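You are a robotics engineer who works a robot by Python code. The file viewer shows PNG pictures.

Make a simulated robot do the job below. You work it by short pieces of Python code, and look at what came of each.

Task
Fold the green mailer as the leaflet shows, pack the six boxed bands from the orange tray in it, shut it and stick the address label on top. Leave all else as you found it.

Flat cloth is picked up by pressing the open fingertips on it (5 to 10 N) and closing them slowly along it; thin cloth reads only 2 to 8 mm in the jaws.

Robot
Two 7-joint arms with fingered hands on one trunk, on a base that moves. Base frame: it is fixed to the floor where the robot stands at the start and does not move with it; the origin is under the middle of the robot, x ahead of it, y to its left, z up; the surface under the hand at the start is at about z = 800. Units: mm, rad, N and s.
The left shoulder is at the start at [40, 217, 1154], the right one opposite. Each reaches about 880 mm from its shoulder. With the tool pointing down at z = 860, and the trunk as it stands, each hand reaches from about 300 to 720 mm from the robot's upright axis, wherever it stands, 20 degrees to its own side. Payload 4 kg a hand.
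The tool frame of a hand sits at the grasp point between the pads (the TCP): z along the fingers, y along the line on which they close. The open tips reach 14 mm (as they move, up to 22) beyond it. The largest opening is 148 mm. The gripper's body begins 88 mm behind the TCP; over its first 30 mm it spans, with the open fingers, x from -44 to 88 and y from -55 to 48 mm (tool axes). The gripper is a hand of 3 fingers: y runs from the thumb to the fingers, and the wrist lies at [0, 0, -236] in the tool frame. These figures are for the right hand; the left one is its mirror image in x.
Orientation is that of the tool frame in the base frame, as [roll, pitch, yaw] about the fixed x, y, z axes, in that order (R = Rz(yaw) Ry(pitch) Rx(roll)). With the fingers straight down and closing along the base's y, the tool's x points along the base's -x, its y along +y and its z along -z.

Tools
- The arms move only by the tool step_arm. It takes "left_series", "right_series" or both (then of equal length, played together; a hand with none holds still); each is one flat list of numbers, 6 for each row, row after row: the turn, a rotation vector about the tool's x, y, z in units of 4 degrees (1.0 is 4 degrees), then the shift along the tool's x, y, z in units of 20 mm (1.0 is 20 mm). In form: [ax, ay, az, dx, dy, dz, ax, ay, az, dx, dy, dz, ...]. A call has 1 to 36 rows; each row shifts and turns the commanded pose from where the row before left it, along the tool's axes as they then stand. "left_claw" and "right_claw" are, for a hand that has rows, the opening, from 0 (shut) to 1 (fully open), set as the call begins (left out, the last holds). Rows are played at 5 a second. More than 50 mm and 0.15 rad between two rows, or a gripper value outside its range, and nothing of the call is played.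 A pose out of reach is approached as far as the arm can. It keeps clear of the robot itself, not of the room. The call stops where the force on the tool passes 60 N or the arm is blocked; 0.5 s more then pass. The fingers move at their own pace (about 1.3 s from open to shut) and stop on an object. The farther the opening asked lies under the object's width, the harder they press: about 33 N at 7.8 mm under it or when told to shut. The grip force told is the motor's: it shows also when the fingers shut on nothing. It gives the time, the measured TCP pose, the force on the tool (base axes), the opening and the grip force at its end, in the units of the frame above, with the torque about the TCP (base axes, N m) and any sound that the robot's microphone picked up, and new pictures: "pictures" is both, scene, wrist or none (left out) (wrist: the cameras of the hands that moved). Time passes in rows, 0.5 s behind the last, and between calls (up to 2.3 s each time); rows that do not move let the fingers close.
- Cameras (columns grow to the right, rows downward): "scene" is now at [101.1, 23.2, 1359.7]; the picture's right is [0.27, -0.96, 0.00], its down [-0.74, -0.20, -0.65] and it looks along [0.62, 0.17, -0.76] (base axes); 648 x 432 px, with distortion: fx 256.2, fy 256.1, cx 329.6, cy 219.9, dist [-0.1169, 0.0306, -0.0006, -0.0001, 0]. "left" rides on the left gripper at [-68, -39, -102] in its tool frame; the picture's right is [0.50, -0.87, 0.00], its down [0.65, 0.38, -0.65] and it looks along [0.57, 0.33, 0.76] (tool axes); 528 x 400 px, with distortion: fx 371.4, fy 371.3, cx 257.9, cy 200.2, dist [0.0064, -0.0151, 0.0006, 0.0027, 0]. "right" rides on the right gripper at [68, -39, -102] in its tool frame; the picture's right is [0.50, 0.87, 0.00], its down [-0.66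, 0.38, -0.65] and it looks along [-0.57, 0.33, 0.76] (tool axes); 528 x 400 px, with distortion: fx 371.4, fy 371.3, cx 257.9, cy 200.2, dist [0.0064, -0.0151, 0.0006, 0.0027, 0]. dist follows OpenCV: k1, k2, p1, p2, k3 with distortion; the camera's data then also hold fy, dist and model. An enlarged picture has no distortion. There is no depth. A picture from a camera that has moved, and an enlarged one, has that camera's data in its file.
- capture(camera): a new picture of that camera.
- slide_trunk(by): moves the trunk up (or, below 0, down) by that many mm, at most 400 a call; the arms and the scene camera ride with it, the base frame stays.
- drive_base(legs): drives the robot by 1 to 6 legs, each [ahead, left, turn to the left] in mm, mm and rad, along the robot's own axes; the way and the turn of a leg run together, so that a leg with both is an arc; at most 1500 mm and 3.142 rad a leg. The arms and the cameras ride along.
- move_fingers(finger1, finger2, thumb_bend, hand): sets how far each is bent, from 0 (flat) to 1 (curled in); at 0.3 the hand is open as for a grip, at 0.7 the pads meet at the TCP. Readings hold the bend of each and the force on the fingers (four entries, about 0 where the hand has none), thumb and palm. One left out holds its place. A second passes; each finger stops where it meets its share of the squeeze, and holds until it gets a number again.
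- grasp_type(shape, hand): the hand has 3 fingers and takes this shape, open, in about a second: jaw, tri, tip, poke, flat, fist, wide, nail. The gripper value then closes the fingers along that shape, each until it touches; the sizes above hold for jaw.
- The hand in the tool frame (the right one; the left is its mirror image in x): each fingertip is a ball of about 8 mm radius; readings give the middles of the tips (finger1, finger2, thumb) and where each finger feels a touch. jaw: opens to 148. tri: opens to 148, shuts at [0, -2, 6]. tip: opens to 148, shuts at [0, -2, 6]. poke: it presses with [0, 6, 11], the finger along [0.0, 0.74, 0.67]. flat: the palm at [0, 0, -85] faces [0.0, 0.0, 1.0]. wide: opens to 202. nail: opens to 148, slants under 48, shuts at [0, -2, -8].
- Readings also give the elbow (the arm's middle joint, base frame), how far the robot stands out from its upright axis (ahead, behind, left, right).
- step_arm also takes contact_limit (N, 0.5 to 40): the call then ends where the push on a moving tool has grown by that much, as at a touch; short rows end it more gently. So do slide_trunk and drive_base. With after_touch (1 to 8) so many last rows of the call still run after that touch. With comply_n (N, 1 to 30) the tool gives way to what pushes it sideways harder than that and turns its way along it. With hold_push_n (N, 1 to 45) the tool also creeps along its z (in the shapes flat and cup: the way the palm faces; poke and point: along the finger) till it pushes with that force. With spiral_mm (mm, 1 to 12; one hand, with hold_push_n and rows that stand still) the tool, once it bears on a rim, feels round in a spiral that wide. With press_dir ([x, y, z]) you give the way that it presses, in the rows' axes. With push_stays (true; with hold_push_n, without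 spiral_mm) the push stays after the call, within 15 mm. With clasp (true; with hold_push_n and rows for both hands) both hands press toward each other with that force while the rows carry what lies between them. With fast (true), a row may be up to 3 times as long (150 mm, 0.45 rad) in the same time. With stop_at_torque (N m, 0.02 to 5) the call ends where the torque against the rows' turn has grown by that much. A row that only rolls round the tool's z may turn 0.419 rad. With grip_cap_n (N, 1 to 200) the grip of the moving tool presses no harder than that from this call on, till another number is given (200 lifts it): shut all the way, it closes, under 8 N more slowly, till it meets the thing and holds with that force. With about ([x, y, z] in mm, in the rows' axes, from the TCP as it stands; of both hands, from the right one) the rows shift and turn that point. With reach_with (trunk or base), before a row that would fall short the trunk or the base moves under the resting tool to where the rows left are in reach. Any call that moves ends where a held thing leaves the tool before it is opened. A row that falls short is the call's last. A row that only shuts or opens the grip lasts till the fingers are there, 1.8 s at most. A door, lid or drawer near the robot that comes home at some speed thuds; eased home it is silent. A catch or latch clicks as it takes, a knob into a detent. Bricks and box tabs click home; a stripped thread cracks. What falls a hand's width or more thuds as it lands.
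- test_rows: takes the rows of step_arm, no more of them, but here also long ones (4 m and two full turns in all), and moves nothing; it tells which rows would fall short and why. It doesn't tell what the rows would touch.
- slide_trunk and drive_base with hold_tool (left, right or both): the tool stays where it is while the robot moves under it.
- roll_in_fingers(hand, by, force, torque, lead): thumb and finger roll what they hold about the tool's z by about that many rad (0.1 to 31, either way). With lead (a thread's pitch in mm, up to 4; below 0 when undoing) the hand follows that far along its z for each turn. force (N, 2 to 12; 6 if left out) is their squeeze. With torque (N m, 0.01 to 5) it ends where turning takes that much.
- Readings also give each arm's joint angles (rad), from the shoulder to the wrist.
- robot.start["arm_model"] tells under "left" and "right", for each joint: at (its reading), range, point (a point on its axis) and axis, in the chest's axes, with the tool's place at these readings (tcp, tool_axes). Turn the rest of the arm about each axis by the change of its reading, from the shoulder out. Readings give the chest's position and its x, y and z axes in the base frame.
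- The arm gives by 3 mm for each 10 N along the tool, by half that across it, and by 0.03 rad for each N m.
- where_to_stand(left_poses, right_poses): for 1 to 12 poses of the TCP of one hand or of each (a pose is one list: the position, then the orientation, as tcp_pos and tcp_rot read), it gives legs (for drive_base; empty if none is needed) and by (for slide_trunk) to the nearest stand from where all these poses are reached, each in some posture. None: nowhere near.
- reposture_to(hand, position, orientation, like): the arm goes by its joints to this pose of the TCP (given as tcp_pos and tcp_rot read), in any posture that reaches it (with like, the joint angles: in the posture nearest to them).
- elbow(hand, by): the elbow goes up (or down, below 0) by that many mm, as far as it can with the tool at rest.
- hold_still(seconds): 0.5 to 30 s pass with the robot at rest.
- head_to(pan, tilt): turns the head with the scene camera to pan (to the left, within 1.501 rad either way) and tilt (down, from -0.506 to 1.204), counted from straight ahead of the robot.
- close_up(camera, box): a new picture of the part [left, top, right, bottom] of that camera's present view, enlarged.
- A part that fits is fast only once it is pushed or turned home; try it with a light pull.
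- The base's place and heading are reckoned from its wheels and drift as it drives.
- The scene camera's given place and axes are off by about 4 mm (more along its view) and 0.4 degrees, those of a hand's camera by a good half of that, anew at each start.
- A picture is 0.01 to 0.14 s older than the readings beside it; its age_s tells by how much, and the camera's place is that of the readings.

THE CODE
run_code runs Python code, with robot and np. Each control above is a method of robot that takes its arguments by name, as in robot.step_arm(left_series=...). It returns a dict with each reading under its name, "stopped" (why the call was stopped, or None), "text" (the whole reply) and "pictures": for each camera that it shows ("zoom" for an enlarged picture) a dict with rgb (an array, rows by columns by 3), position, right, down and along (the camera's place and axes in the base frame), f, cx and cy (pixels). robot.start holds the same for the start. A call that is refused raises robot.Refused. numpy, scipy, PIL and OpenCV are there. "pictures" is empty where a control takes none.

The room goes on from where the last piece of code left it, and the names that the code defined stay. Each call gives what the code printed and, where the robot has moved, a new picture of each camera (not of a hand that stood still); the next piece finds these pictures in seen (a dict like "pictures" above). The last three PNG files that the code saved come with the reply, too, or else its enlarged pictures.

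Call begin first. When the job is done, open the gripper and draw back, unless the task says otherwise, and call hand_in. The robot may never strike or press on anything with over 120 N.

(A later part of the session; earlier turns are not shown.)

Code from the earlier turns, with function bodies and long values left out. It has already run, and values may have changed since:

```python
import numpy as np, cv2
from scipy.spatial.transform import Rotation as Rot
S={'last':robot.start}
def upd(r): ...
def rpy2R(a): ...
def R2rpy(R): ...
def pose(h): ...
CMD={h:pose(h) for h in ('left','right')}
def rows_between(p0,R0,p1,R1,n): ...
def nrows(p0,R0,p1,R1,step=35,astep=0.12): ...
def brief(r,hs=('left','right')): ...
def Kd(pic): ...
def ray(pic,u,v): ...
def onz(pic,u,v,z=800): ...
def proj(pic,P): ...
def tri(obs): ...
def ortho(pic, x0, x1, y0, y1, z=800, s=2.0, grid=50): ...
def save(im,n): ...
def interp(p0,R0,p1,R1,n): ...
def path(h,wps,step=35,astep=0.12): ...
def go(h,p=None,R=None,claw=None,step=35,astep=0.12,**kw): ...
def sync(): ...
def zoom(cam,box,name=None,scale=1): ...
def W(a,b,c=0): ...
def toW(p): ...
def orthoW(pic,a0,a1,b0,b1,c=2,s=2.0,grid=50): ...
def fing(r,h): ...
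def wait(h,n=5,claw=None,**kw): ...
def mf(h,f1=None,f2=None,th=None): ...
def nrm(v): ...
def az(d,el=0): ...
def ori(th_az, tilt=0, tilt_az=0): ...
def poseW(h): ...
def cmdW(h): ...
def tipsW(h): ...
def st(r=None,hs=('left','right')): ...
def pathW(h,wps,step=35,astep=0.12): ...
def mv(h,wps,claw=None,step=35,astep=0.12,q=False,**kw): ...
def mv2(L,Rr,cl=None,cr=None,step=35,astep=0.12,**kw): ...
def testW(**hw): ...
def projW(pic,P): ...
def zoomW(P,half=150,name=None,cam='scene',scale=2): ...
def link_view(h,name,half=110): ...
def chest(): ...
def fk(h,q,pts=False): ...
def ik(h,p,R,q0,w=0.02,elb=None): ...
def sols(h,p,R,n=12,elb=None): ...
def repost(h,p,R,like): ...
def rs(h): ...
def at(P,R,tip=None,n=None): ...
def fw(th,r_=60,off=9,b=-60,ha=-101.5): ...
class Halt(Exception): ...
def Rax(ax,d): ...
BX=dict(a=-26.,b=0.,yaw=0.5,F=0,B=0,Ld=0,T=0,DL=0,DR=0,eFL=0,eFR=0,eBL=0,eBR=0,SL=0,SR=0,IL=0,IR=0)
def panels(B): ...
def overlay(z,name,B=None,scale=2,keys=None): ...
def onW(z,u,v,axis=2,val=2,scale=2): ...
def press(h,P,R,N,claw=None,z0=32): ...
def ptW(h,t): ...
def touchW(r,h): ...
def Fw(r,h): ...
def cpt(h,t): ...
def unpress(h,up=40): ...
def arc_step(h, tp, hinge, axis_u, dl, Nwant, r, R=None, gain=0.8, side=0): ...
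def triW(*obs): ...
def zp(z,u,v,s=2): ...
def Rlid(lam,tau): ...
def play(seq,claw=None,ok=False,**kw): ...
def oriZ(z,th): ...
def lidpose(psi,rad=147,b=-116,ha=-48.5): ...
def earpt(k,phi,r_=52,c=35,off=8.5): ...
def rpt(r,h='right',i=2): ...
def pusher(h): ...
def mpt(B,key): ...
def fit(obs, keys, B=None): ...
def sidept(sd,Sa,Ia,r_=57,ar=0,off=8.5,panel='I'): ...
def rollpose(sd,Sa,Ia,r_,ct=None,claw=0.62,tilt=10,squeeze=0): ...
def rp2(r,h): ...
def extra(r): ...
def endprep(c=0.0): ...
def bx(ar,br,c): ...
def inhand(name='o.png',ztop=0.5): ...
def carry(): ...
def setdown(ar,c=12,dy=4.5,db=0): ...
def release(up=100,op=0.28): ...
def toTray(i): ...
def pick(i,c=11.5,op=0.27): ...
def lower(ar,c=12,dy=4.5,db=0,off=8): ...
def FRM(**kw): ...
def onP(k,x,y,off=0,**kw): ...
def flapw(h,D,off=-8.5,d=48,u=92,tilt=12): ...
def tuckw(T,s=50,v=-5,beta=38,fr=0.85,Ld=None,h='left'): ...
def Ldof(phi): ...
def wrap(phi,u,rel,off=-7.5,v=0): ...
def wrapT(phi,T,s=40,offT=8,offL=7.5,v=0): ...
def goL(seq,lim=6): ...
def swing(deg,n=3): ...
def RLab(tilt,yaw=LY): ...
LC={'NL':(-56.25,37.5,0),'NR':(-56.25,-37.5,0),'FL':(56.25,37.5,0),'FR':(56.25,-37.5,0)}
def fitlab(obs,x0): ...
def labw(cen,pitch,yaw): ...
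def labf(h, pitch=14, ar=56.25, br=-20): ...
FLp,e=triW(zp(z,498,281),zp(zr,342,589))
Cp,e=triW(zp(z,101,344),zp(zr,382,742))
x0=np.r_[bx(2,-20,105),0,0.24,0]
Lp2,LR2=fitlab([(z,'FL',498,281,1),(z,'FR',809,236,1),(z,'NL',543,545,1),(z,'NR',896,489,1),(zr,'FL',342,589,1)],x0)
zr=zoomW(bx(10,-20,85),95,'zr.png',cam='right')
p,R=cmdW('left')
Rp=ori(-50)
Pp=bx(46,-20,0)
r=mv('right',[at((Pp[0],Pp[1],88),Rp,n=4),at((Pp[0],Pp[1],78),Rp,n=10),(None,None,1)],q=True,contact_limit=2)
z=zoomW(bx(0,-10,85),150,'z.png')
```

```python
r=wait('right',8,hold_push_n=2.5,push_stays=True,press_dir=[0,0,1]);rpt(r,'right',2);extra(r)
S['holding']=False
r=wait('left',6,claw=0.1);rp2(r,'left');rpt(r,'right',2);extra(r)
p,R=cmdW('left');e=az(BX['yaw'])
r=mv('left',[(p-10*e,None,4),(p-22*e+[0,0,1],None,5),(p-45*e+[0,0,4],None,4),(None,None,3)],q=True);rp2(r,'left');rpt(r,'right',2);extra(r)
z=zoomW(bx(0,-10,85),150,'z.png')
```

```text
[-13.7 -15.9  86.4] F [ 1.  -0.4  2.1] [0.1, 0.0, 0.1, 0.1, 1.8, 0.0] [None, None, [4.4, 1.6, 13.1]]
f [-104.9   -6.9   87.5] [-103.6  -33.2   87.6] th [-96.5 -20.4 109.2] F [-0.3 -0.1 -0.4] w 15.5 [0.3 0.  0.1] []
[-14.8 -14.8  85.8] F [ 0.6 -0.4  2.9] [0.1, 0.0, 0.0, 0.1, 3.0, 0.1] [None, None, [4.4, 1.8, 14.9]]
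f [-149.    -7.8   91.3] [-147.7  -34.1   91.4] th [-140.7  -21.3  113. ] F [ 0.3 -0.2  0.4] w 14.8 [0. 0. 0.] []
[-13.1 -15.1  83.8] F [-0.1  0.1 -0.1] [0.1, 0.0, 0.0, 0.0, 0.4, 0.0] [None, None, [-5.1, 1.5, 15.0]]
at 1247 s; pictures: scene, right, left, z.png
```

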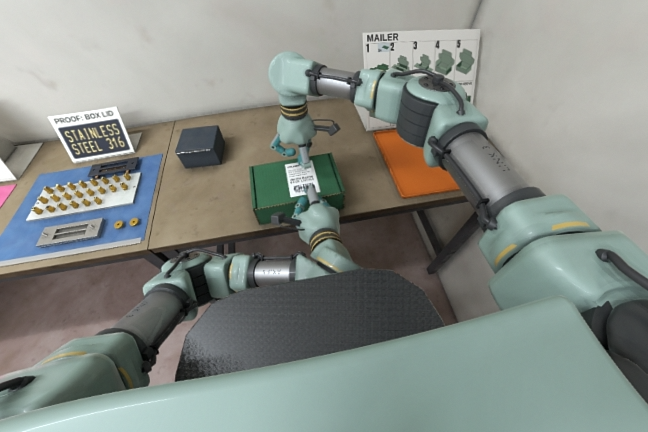

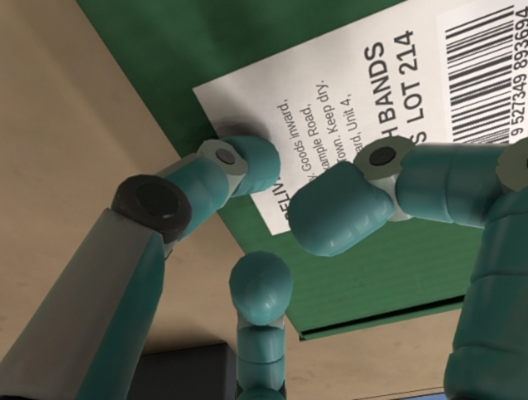

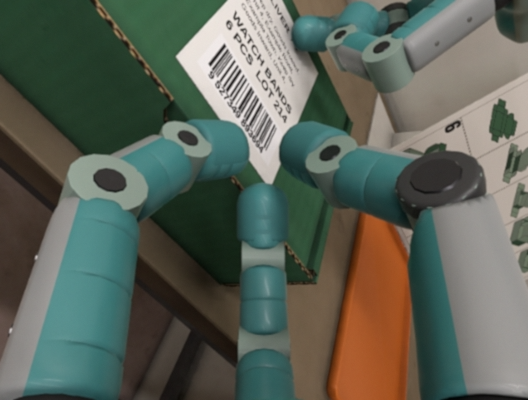

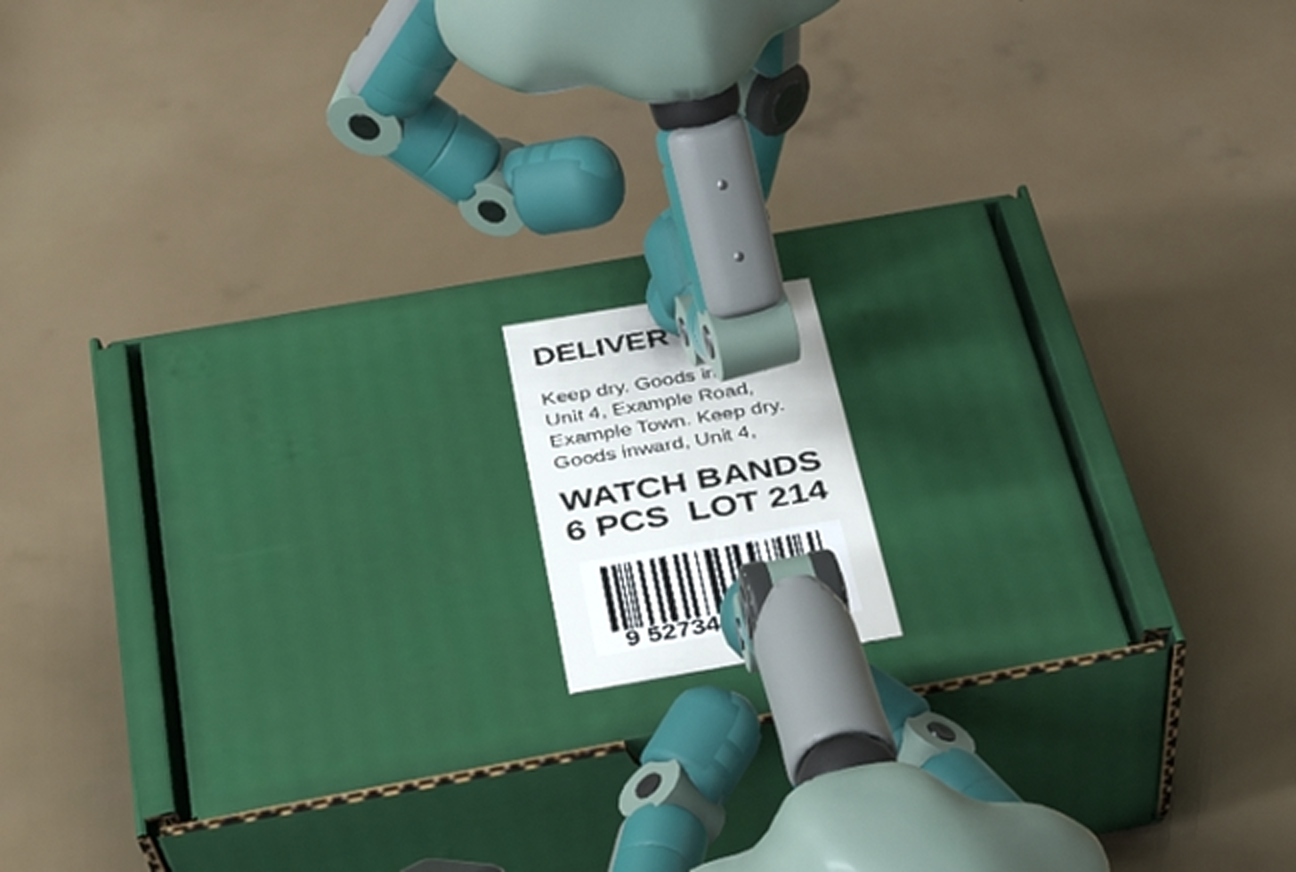

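```python
r=wait('right',10,hold_push_n=6,push_stays=True,press_dir=[0,0,1]);rpt(r,'right',2);extra(r)
p,R=cmdW('left')
wp=[(p+[0,10,45],None),((-100,120,160),RLab(30,0)),((-90,230,160),RLab(60,0)),((-100,250,140),ori(20,15,-90))]
t=testW(left=wp)
if 'every row' in t:
    r=mv('left',wp,q=True,grip_cap_n=200);r=wait('left',5,claw=1.0);rpt(r,'right',2)
```

```text
[-14.7 -15.   82.1] F [ 0.7 -1.2  5.6] [0.0, 0.0, 0.1, 0.0, 6.8, 0.0] [None, None, [-3.2, 1.9, 14.9]]
every row is in reach
[-13.5 -15.2  82.6] F [ 0.1 -1.6  6.1] [0.0, 0.0, 0.1, 0.1, 7.0, 0.0] [None, None, [-3.5, 2.3, 14.1]]
at 1258 s; pictures: scene, left
```

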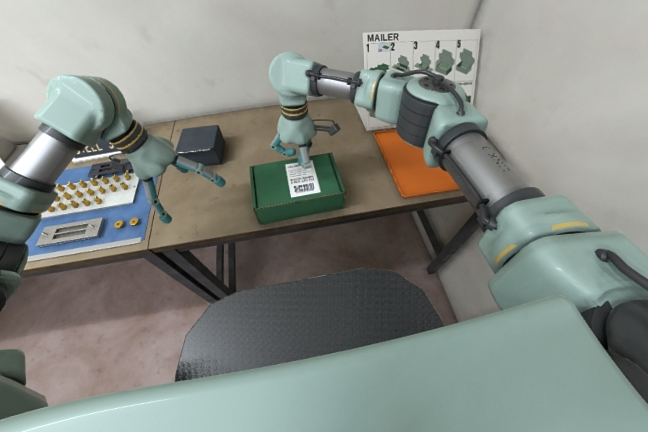

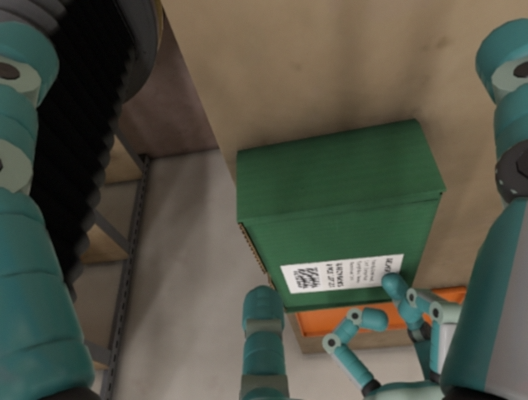

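```python
def lift(c=98):
    CMD['right']=pose('right');p,R=cmdW('right')
    r=mv('right',[([p[0],p[1],c+5.5],Rp,4),(None,None,1)],q=True,ok=True);rs('right');return r
def dab(ar,br,N=6,n=14):
    P=bx(ar,br,0)
    r=mv('right',[at((P[0],P[1],98),Rp),(None,None,1)],q=True);rs('right')
    r=mv('right',[at((P[0],P[1],85),Rp,n=3),(None,None,1)],q=True)
    r=wait('right',n,hold_push_n=N,press_dir=[0,0,1]);print((ar,br),end=' ');rpt(r,'right',2);extra(r)
    return r
r=lift();z0=zoomW(bx(0,0,75),130,'z0.png',cam='left')
r=dab(0,-19.5)
z1=zoomW(bx(0,0,75),130,'z1.png',cam='left')
```

```text
(0, -19.5) [-59.6 -16.3  81.8] F [ 0.6 -1.2  5.3] [0.1, 0.0, 0.0, 0.1, 6.0, 0.0] [None, None, [-3.7, 0.9, 15.5]]
at 1266 s; pictures: scene, right, z0.png, z1.png
```

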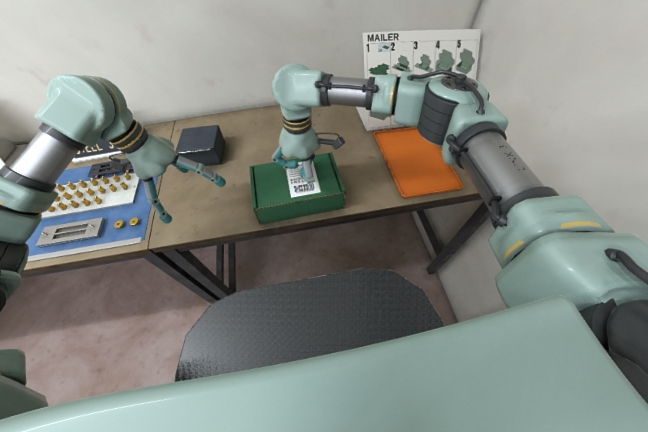

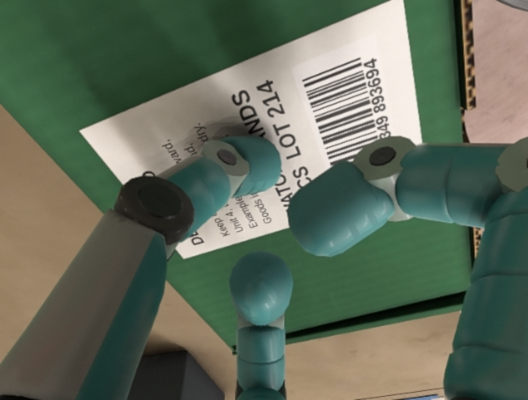

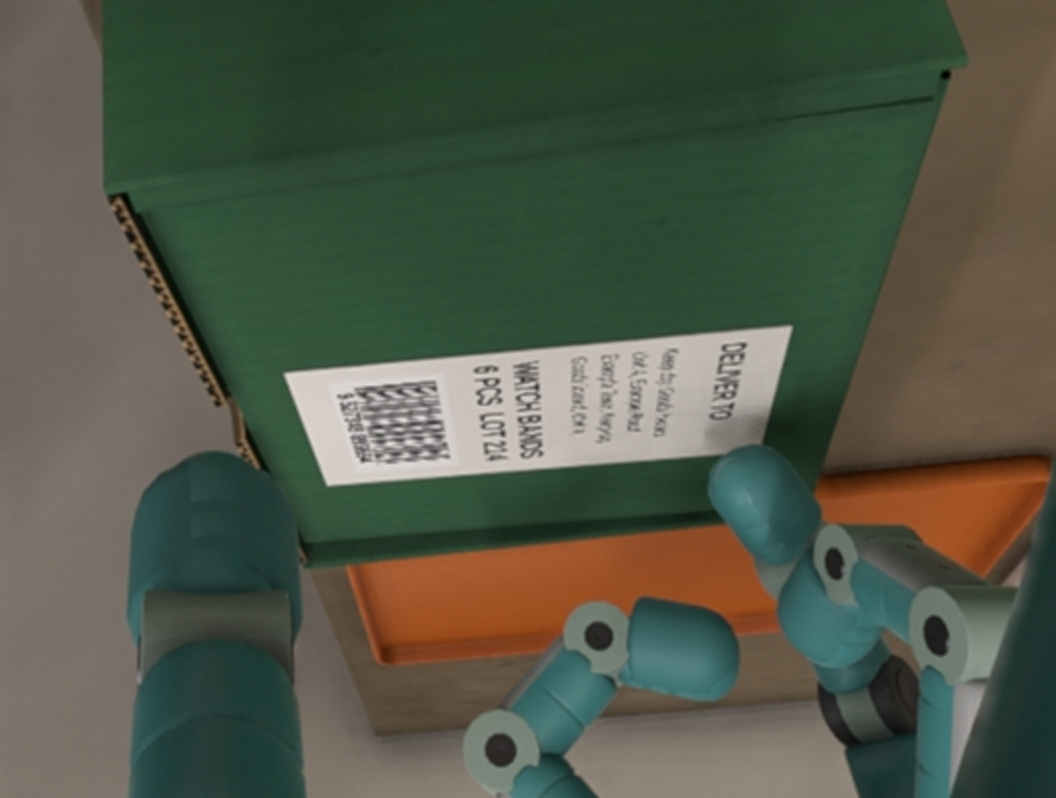

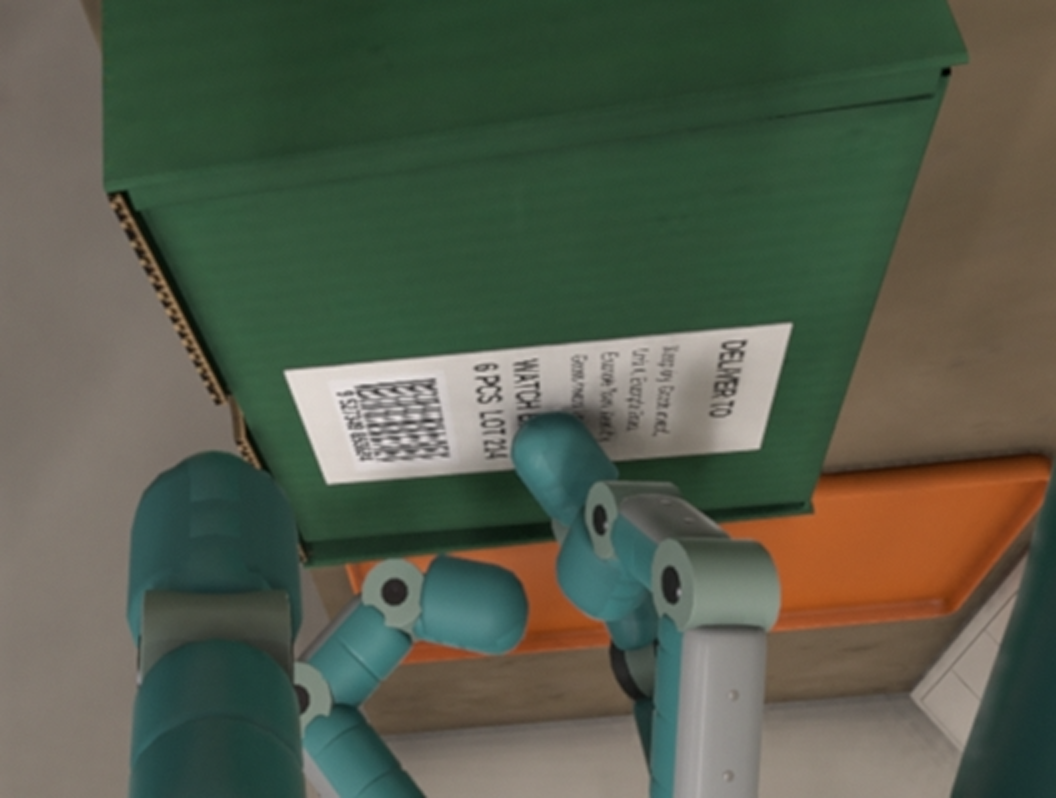

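```python
r=wait('right',8,hold_push_n=10,press_dir=[0,0,1]);rpt(r,'right',2);extra(r)
for ar,br in [(-42,-19.5),(-44,6),(-44,-45),(0,-45),(44,-45),(44,6),(0,6)]:
    r=lift();r=dab(ar,br,8,12)
r=lift()
z=zoomW(bx(0,-10,75),150,'z.png')
```

```text
[-59.8 -15.6  81.9] F [ 0.1 -2.2  9.4] [0.0, 0.0, 0.0, 0.0, 11.3, 0.0] [None, None, [-4.4, 1.9, 14.5]]
(-42, -19.5) [-101.2  -17.3   79.1] F [-0.4 -2.2  6.7] [0.1, 0.1, 0.0, 0.0, 8.2, 0.1] [None, None, [-4.6, 0.8, 14.8]]
(-44, 6) [-102.8    8.1   78.5] F [-0.1 -1.5  6.6] [0.0, 0.0, 0.0, 0.0, 8.5, 0.0] [None, None, [-3.7, 2.8, 15.1]]
(-44, -45) [-103.2  -43.3   78.8] F [-0.2 -2.   7.2] [0.1, 0.0, 0.0, 0.1, 8.7, 0.0] [None, None, [-4.9, 1.6, 15.1]]
(0, -45) [-57.4 -42.8  79.9] F [ 0.6 -1.5  7.1] [0.0, 0.1, 0.0, 0.0, 8.9, 0.0] [None, None, [-4.7, 2.1, 14.8]]
(44, -45) [-13.9 -40.   82.2] F [ 0.5 -1.9  7.1] [0.0, 0.1, 0.0, 0.0, 9.4, 0.0] [None, None, [-4.1, 2.1, 13.8]]
(44, 6) [-17.2  11.8  82.8] F [-0.1 -1.9  7.5] [0.1, 0.0, 0.0, 0.0, 7.7, 0.0] [None, None, [-4.1, 2.5, 15.0]]
(0, 6) [-59.4   9.7  81.8] F [ 0.3 -1.6  7. ] [0.0, 0.0, 0.0, 0.1, 8.3, 0.0] [None, None, [-3.6, 2.5, 15.1]]
at 1321 s; pictures: scene, right, z.png
```

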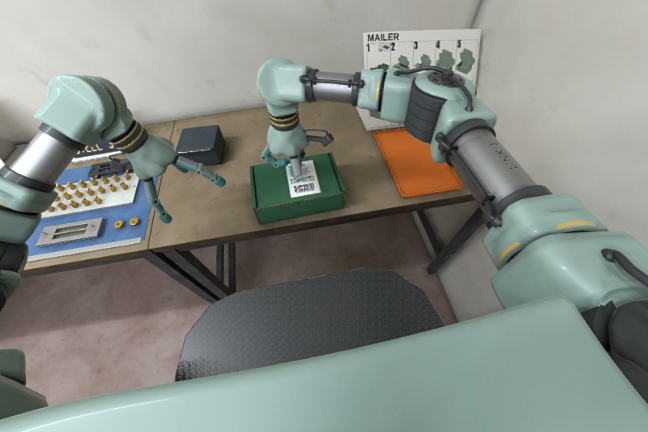

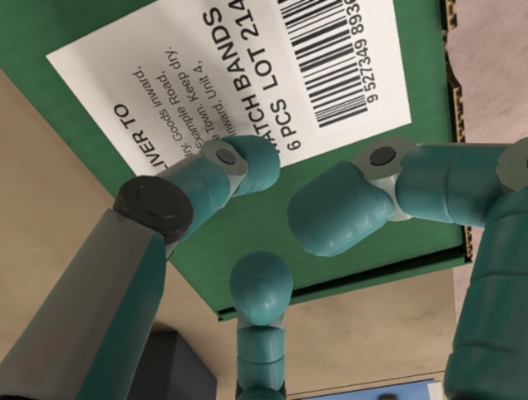

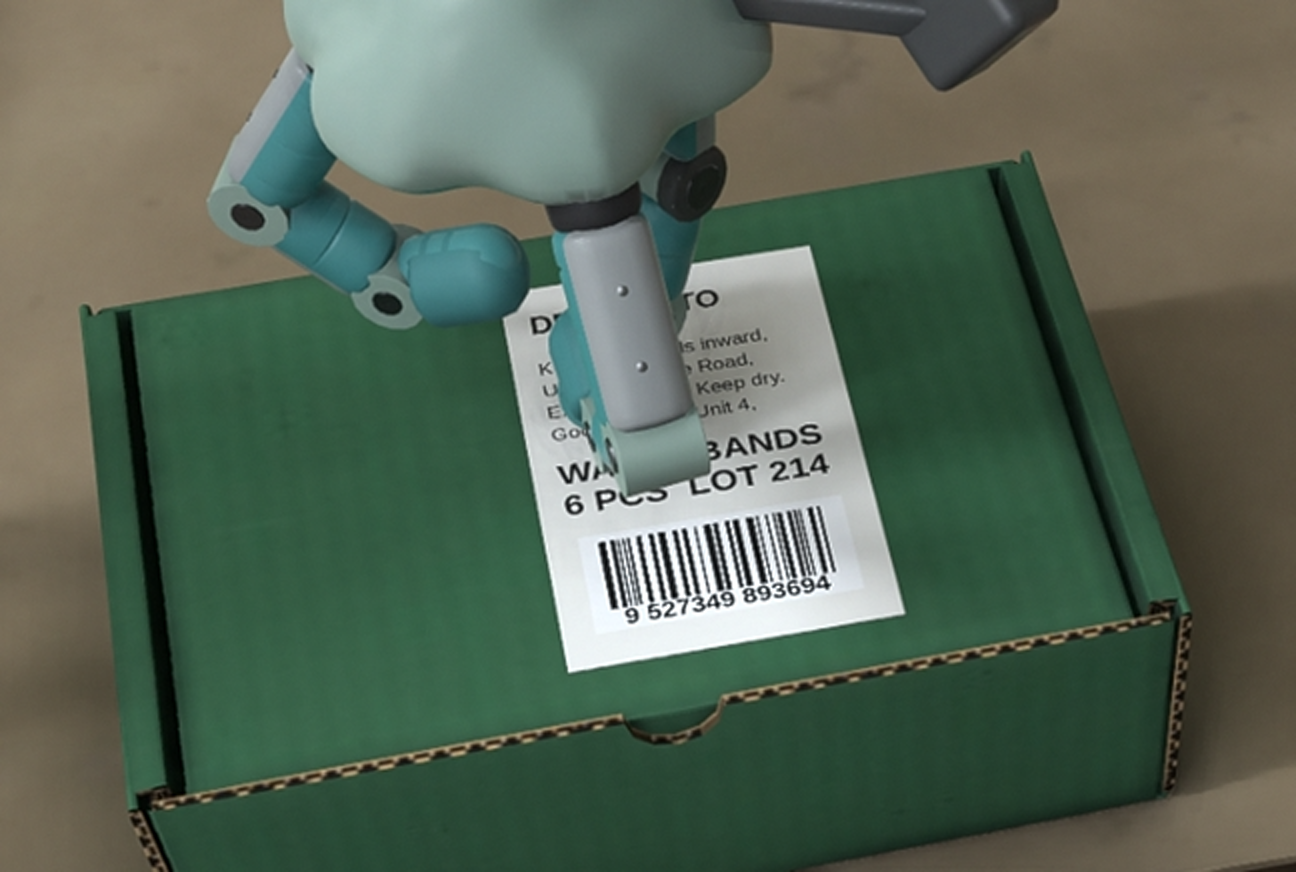

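```python
za_=zoomW(bx(0,0,75),130,'z0.png',cam='left')
r=dab(-40,-30,4,10)
p,R=cmdW('right');eb=az(BX['yaw']+90)
r=mv('right',[(p+eb*14,None,7),(None,None,1)],q=True,hold_push_n=4,press_dir=[0,0,1]);rpt(r,'right',2);extra(r)
r=lift()
zb_=zoomW(bx(0,0,75),130,'z1.png',cam='left')
```

```text
(-40, -30) [-101.2  -26.8   80. ] F [ 0.5 -0.6  2.4] [0.1, 0.1, 0.0, 0.0, 4.8, 0.0] [None, None, [-4.5, 2.7, 15.0]]
[-100.7  -14.1   81.4] F [-0.5 -1.6  3.7] [0.1, 0.0, 0.0, 0.1, 4.2, 0.0] [None, None, [-4.7, 0.8, 15.3]]
at 1329 s; pictures: scene, right, z0.png, z1.png
```

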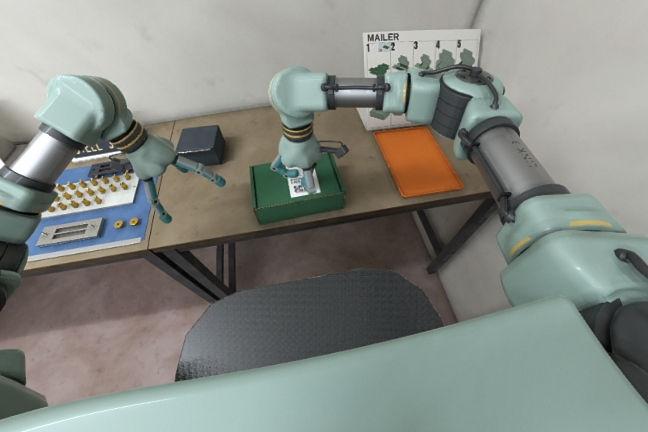

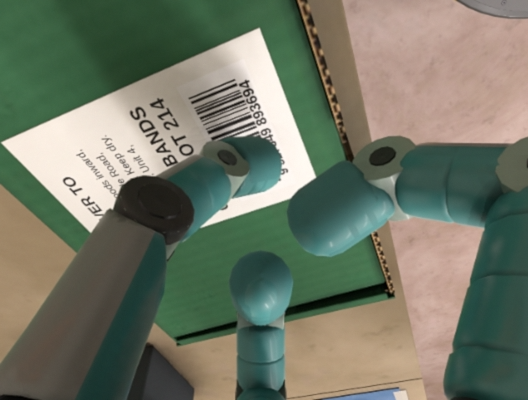

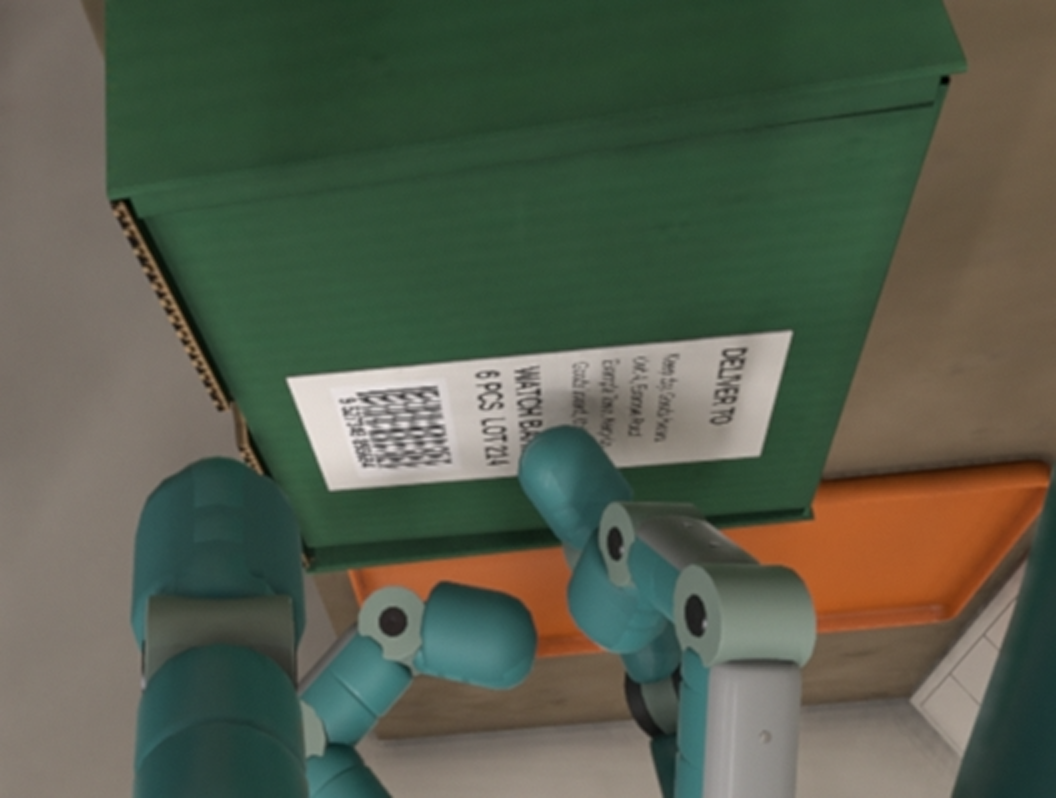

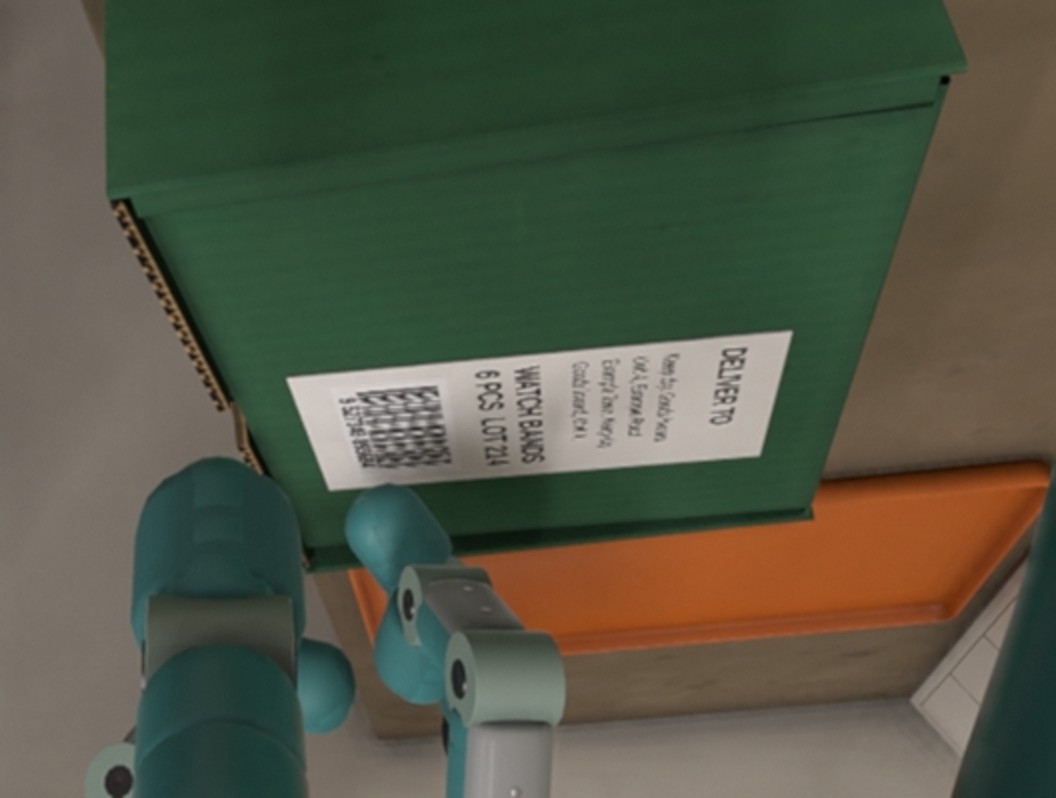

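```python
ea=az(BX['yaw'])
for br in (-19.5,5,-44):
    r=dab(-48,br,5,9)
    p,R=cmdW('right')
    r=mv('right',[(p+ea*94+[0,0,3],None,24),(None,None,2)],q=True,hold_push_n=5,press_dir=[0,0,1],ok=True);rpt(r,'right',2);extra(r)
    r=lift()
p,R=cmdW('right')
r=mv('right',[([p[0],p[1],170],None),((-170,-260,190),ori(-90))],q=True)
r=upd(robot.grasp_type(shape='jaw',hand='right'))
r=wait('right',5,claw=1.0)
r=upd(robot.hold_still(seconds=20));extra(r)
z=zoomW(bx(0,0,60),160,'z.png')
zb_=zoomW(bx(0,0,75),130,'z1.png',cam='left')
save(orthoW(z,-150,30,-130,140,c=73,s=4,grid=25),'o.png')
```

```text
(-48, -19.5) [-107.8  -15.5   79.9] F [ 0.2 -1.   3.9] [0.0, 0.0, 0.0, 0.0, 5.5, 0.1] [None, None, [-5.7, 1.8, 15.3]]
[-14.  -12.6  83.2] F [-1.8 -0.4  4.2] [0.0, 0.0, 0.0, 0.0, 6.5, 0.0] [None, None, [-5.3, 1.3, 14.7]]
(-48, 5) [-109.5    5.3   79.3] F [-0.1 -1.   3. ] [0.0, 0.0, 0.0, 0.1, 6.1, 0.0] [None, None, [-4.2, 2.1, 14.6]]
[-13.9  10.1  81.7] F [-1.8 -0.2  4.7] [0.0, 0.1, 0.0, 0.1, 4.8, 0.0] [None, None, [-3.3, 0.8, 15.3]]
(-48, -44) [-108.1  -42.2   79.1] F [ 0.3 -1.2  3.4] [0.1, 0.0, 0.0, 0.0, 6.3, 0.0] [None, None, [-5.4, 2.0, 13.9]]
[-13.7 -38.7  83.1] F [-1.9  0.5  5. ] [0.0, 0.0, 0.0, 0.0, 4.6, 0.0] [None, None, [-4.6, 0.6, 14.5]]
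at 1391 s; pictures: scene, right, z.png, z1.png, o.png
```

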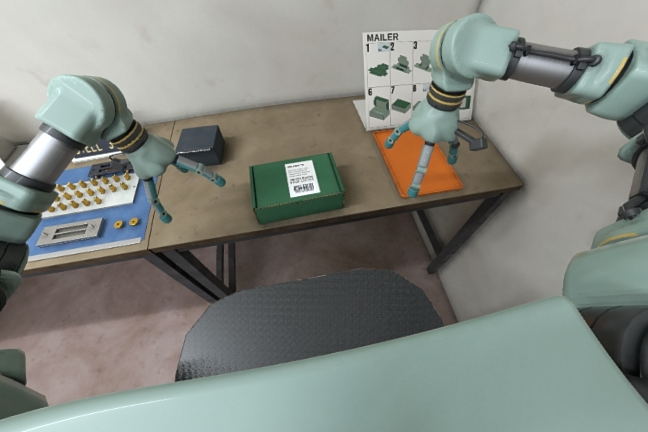

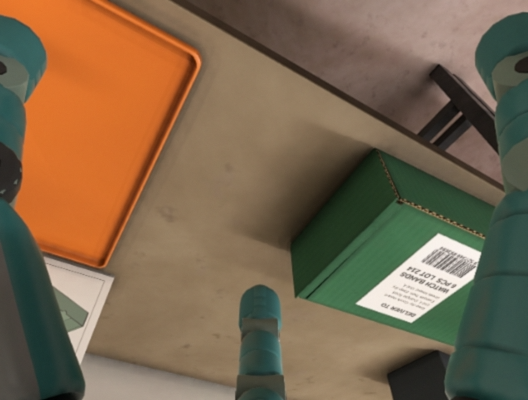

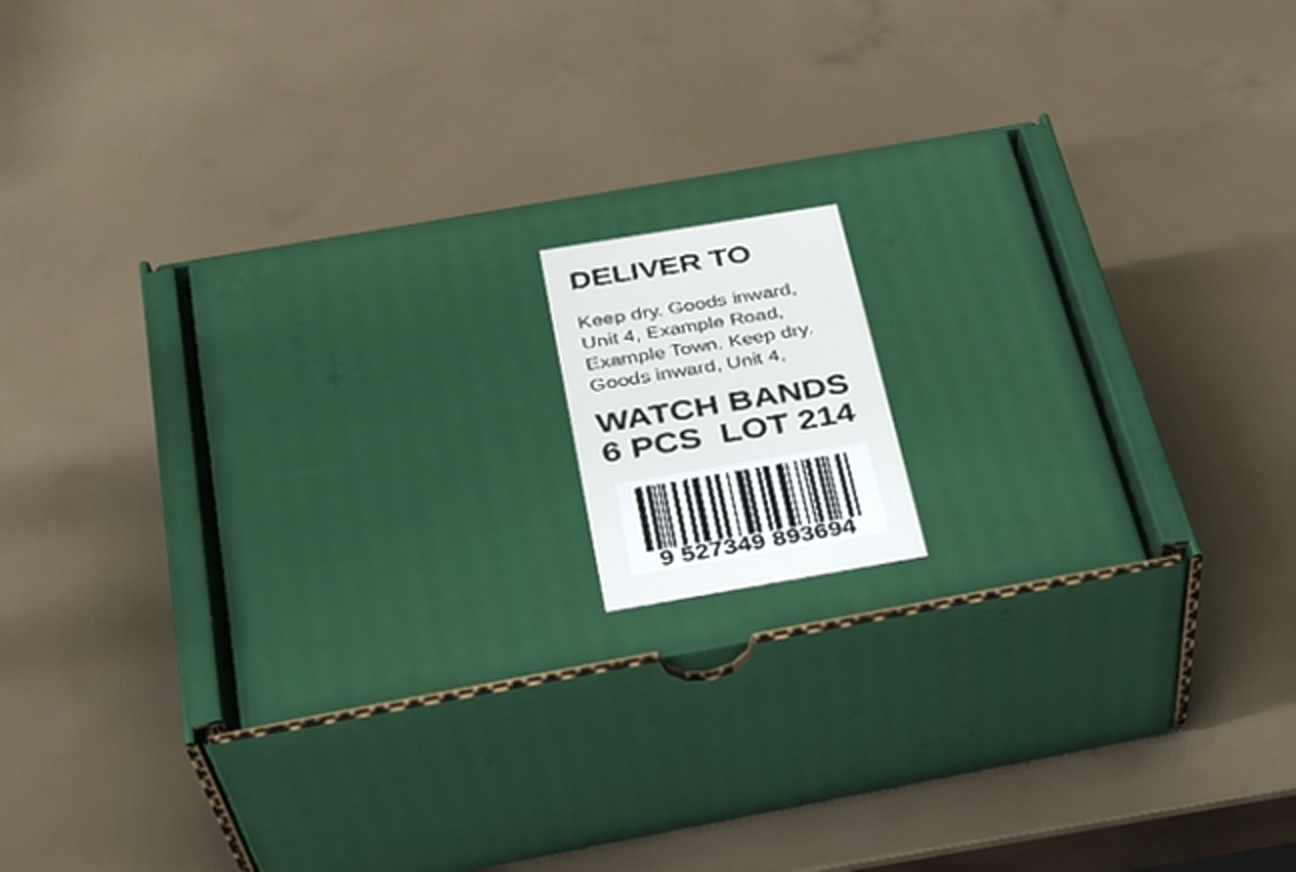

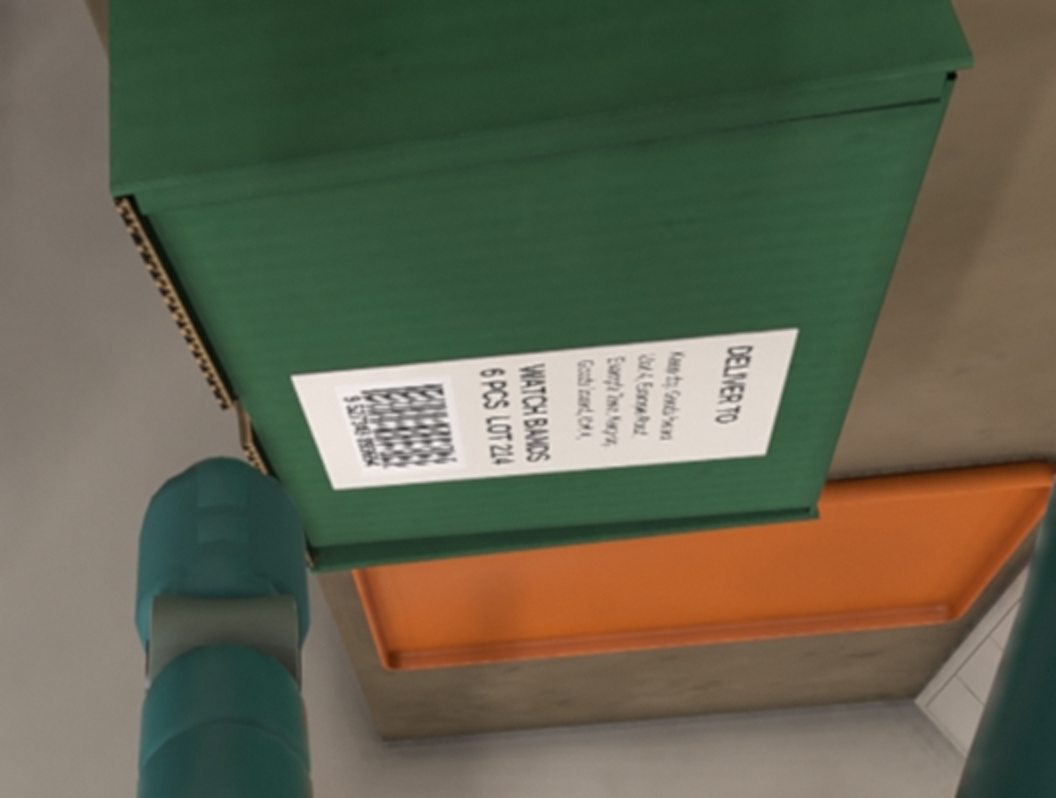

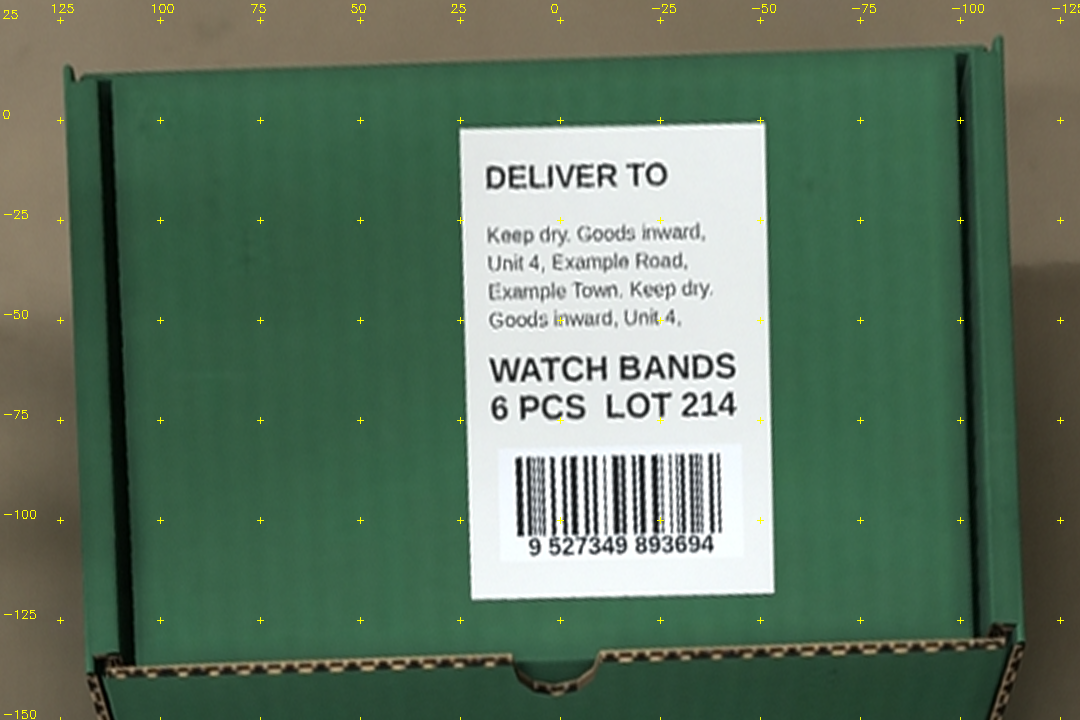

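```python
wl=[((-200,330,260),ori(70))];wr=[((-250,-330,240),ori(-90))]
t=testW(left=wl,right=wr)
if 'every row' in t: r=mv2(wl,wr,cl=1.0,cr=1.0)
r=upd(robot.head_to(pan=0.05,tilt=0.85))
now=r['pictures']['scene'];s0=robot.start['pictures']['scene']
a=orthoW(s0,-200,400,-560,800,c=5,s=0.9,grid=100);b=orthoW(now,-200,400,-560,800,c=5,s=0.9,grid=100)
save(np.vstack([a,b]),'cmp.png')
```

```text
every row is in reach
L tcp [-199.2  332.6  261.8] z [0.0, -0.0, -1.0] F [-0.2  0.   0.3] w 147.1 ff [0.0, 0.0, 0.0, 0.0] tips [[-279.7, 318.6, 257.1], [-146.3, 269.2, 256.0], [-171.1, 410.1, 255.1]] err 3.3
R tcp [-250.5 -331.8  238.4] z [0.0, 0.0, -1.0] F [-0.   0.9  1. ] w 147.2 ff [0.0, 0.1, 0.1, 0.0] tips [[-321.5, -291.4, 232.8], [-179.5, -290.9, 232.5], [-250.1, -413.7, 232.4]] err 2.4
at 1395 s; pictures: scene, right, left, cmp.png
```

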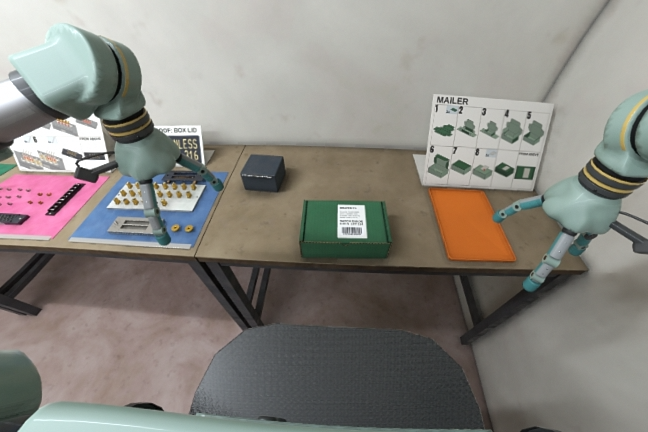

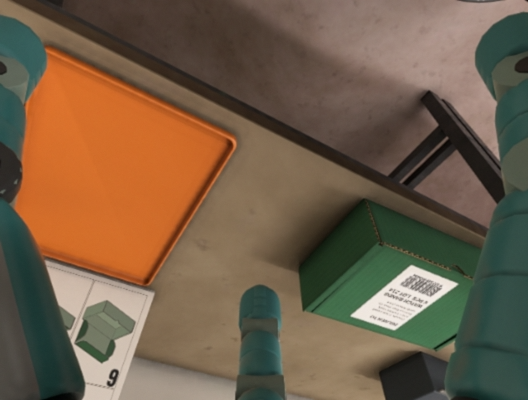

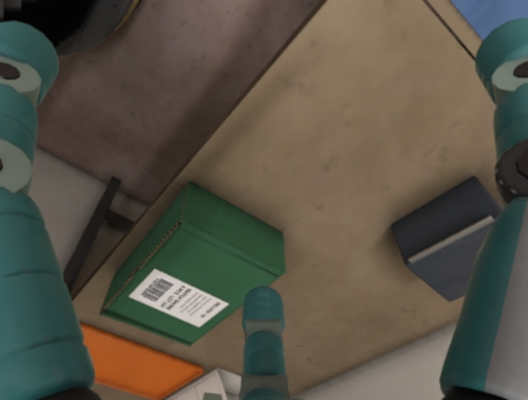

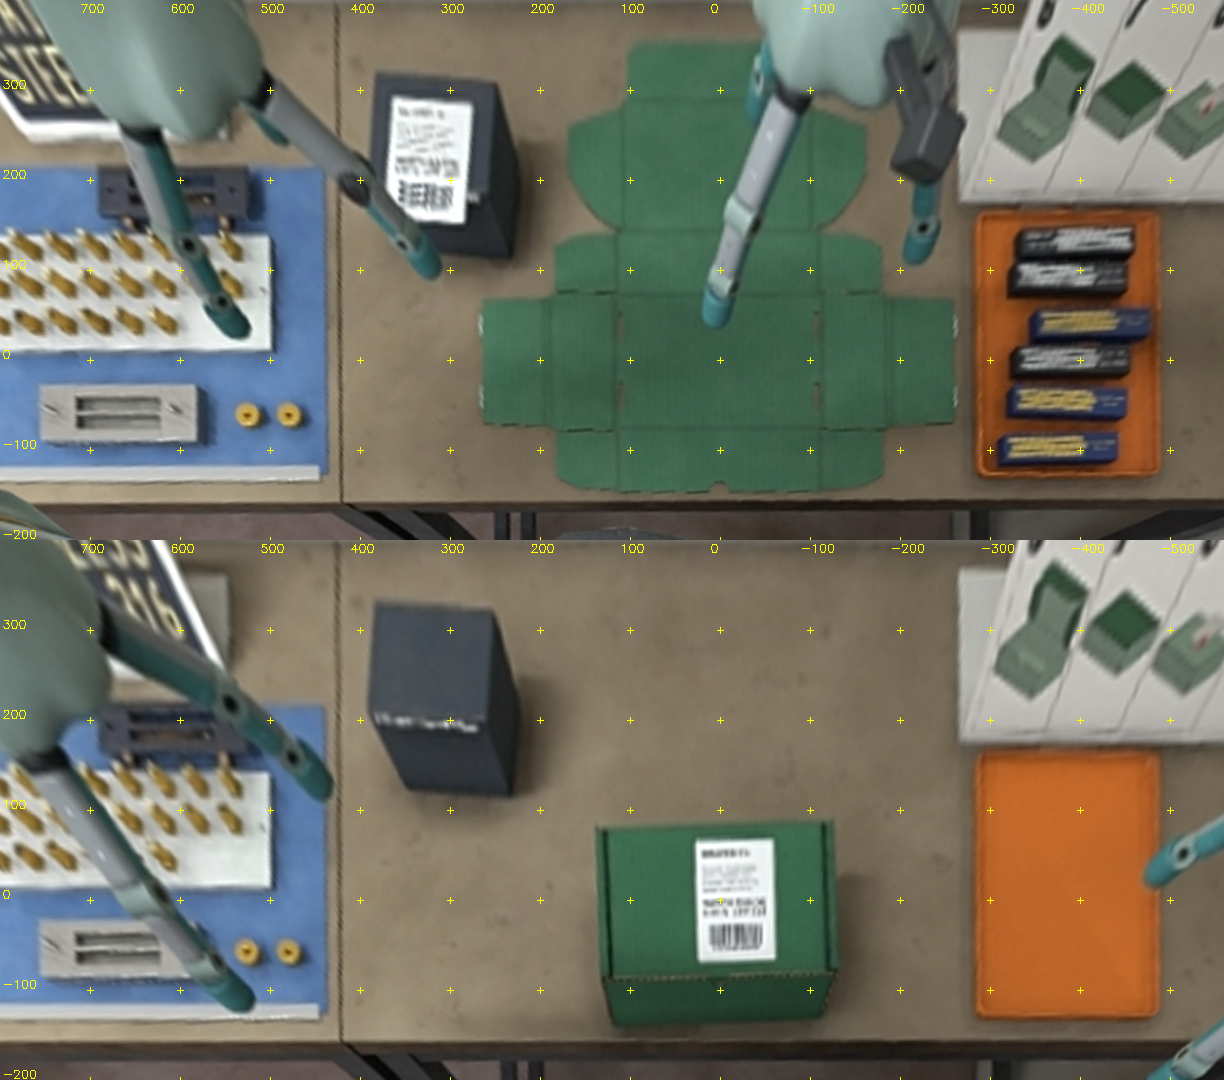

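Request:
hand_in()

```text
Handed in.
```

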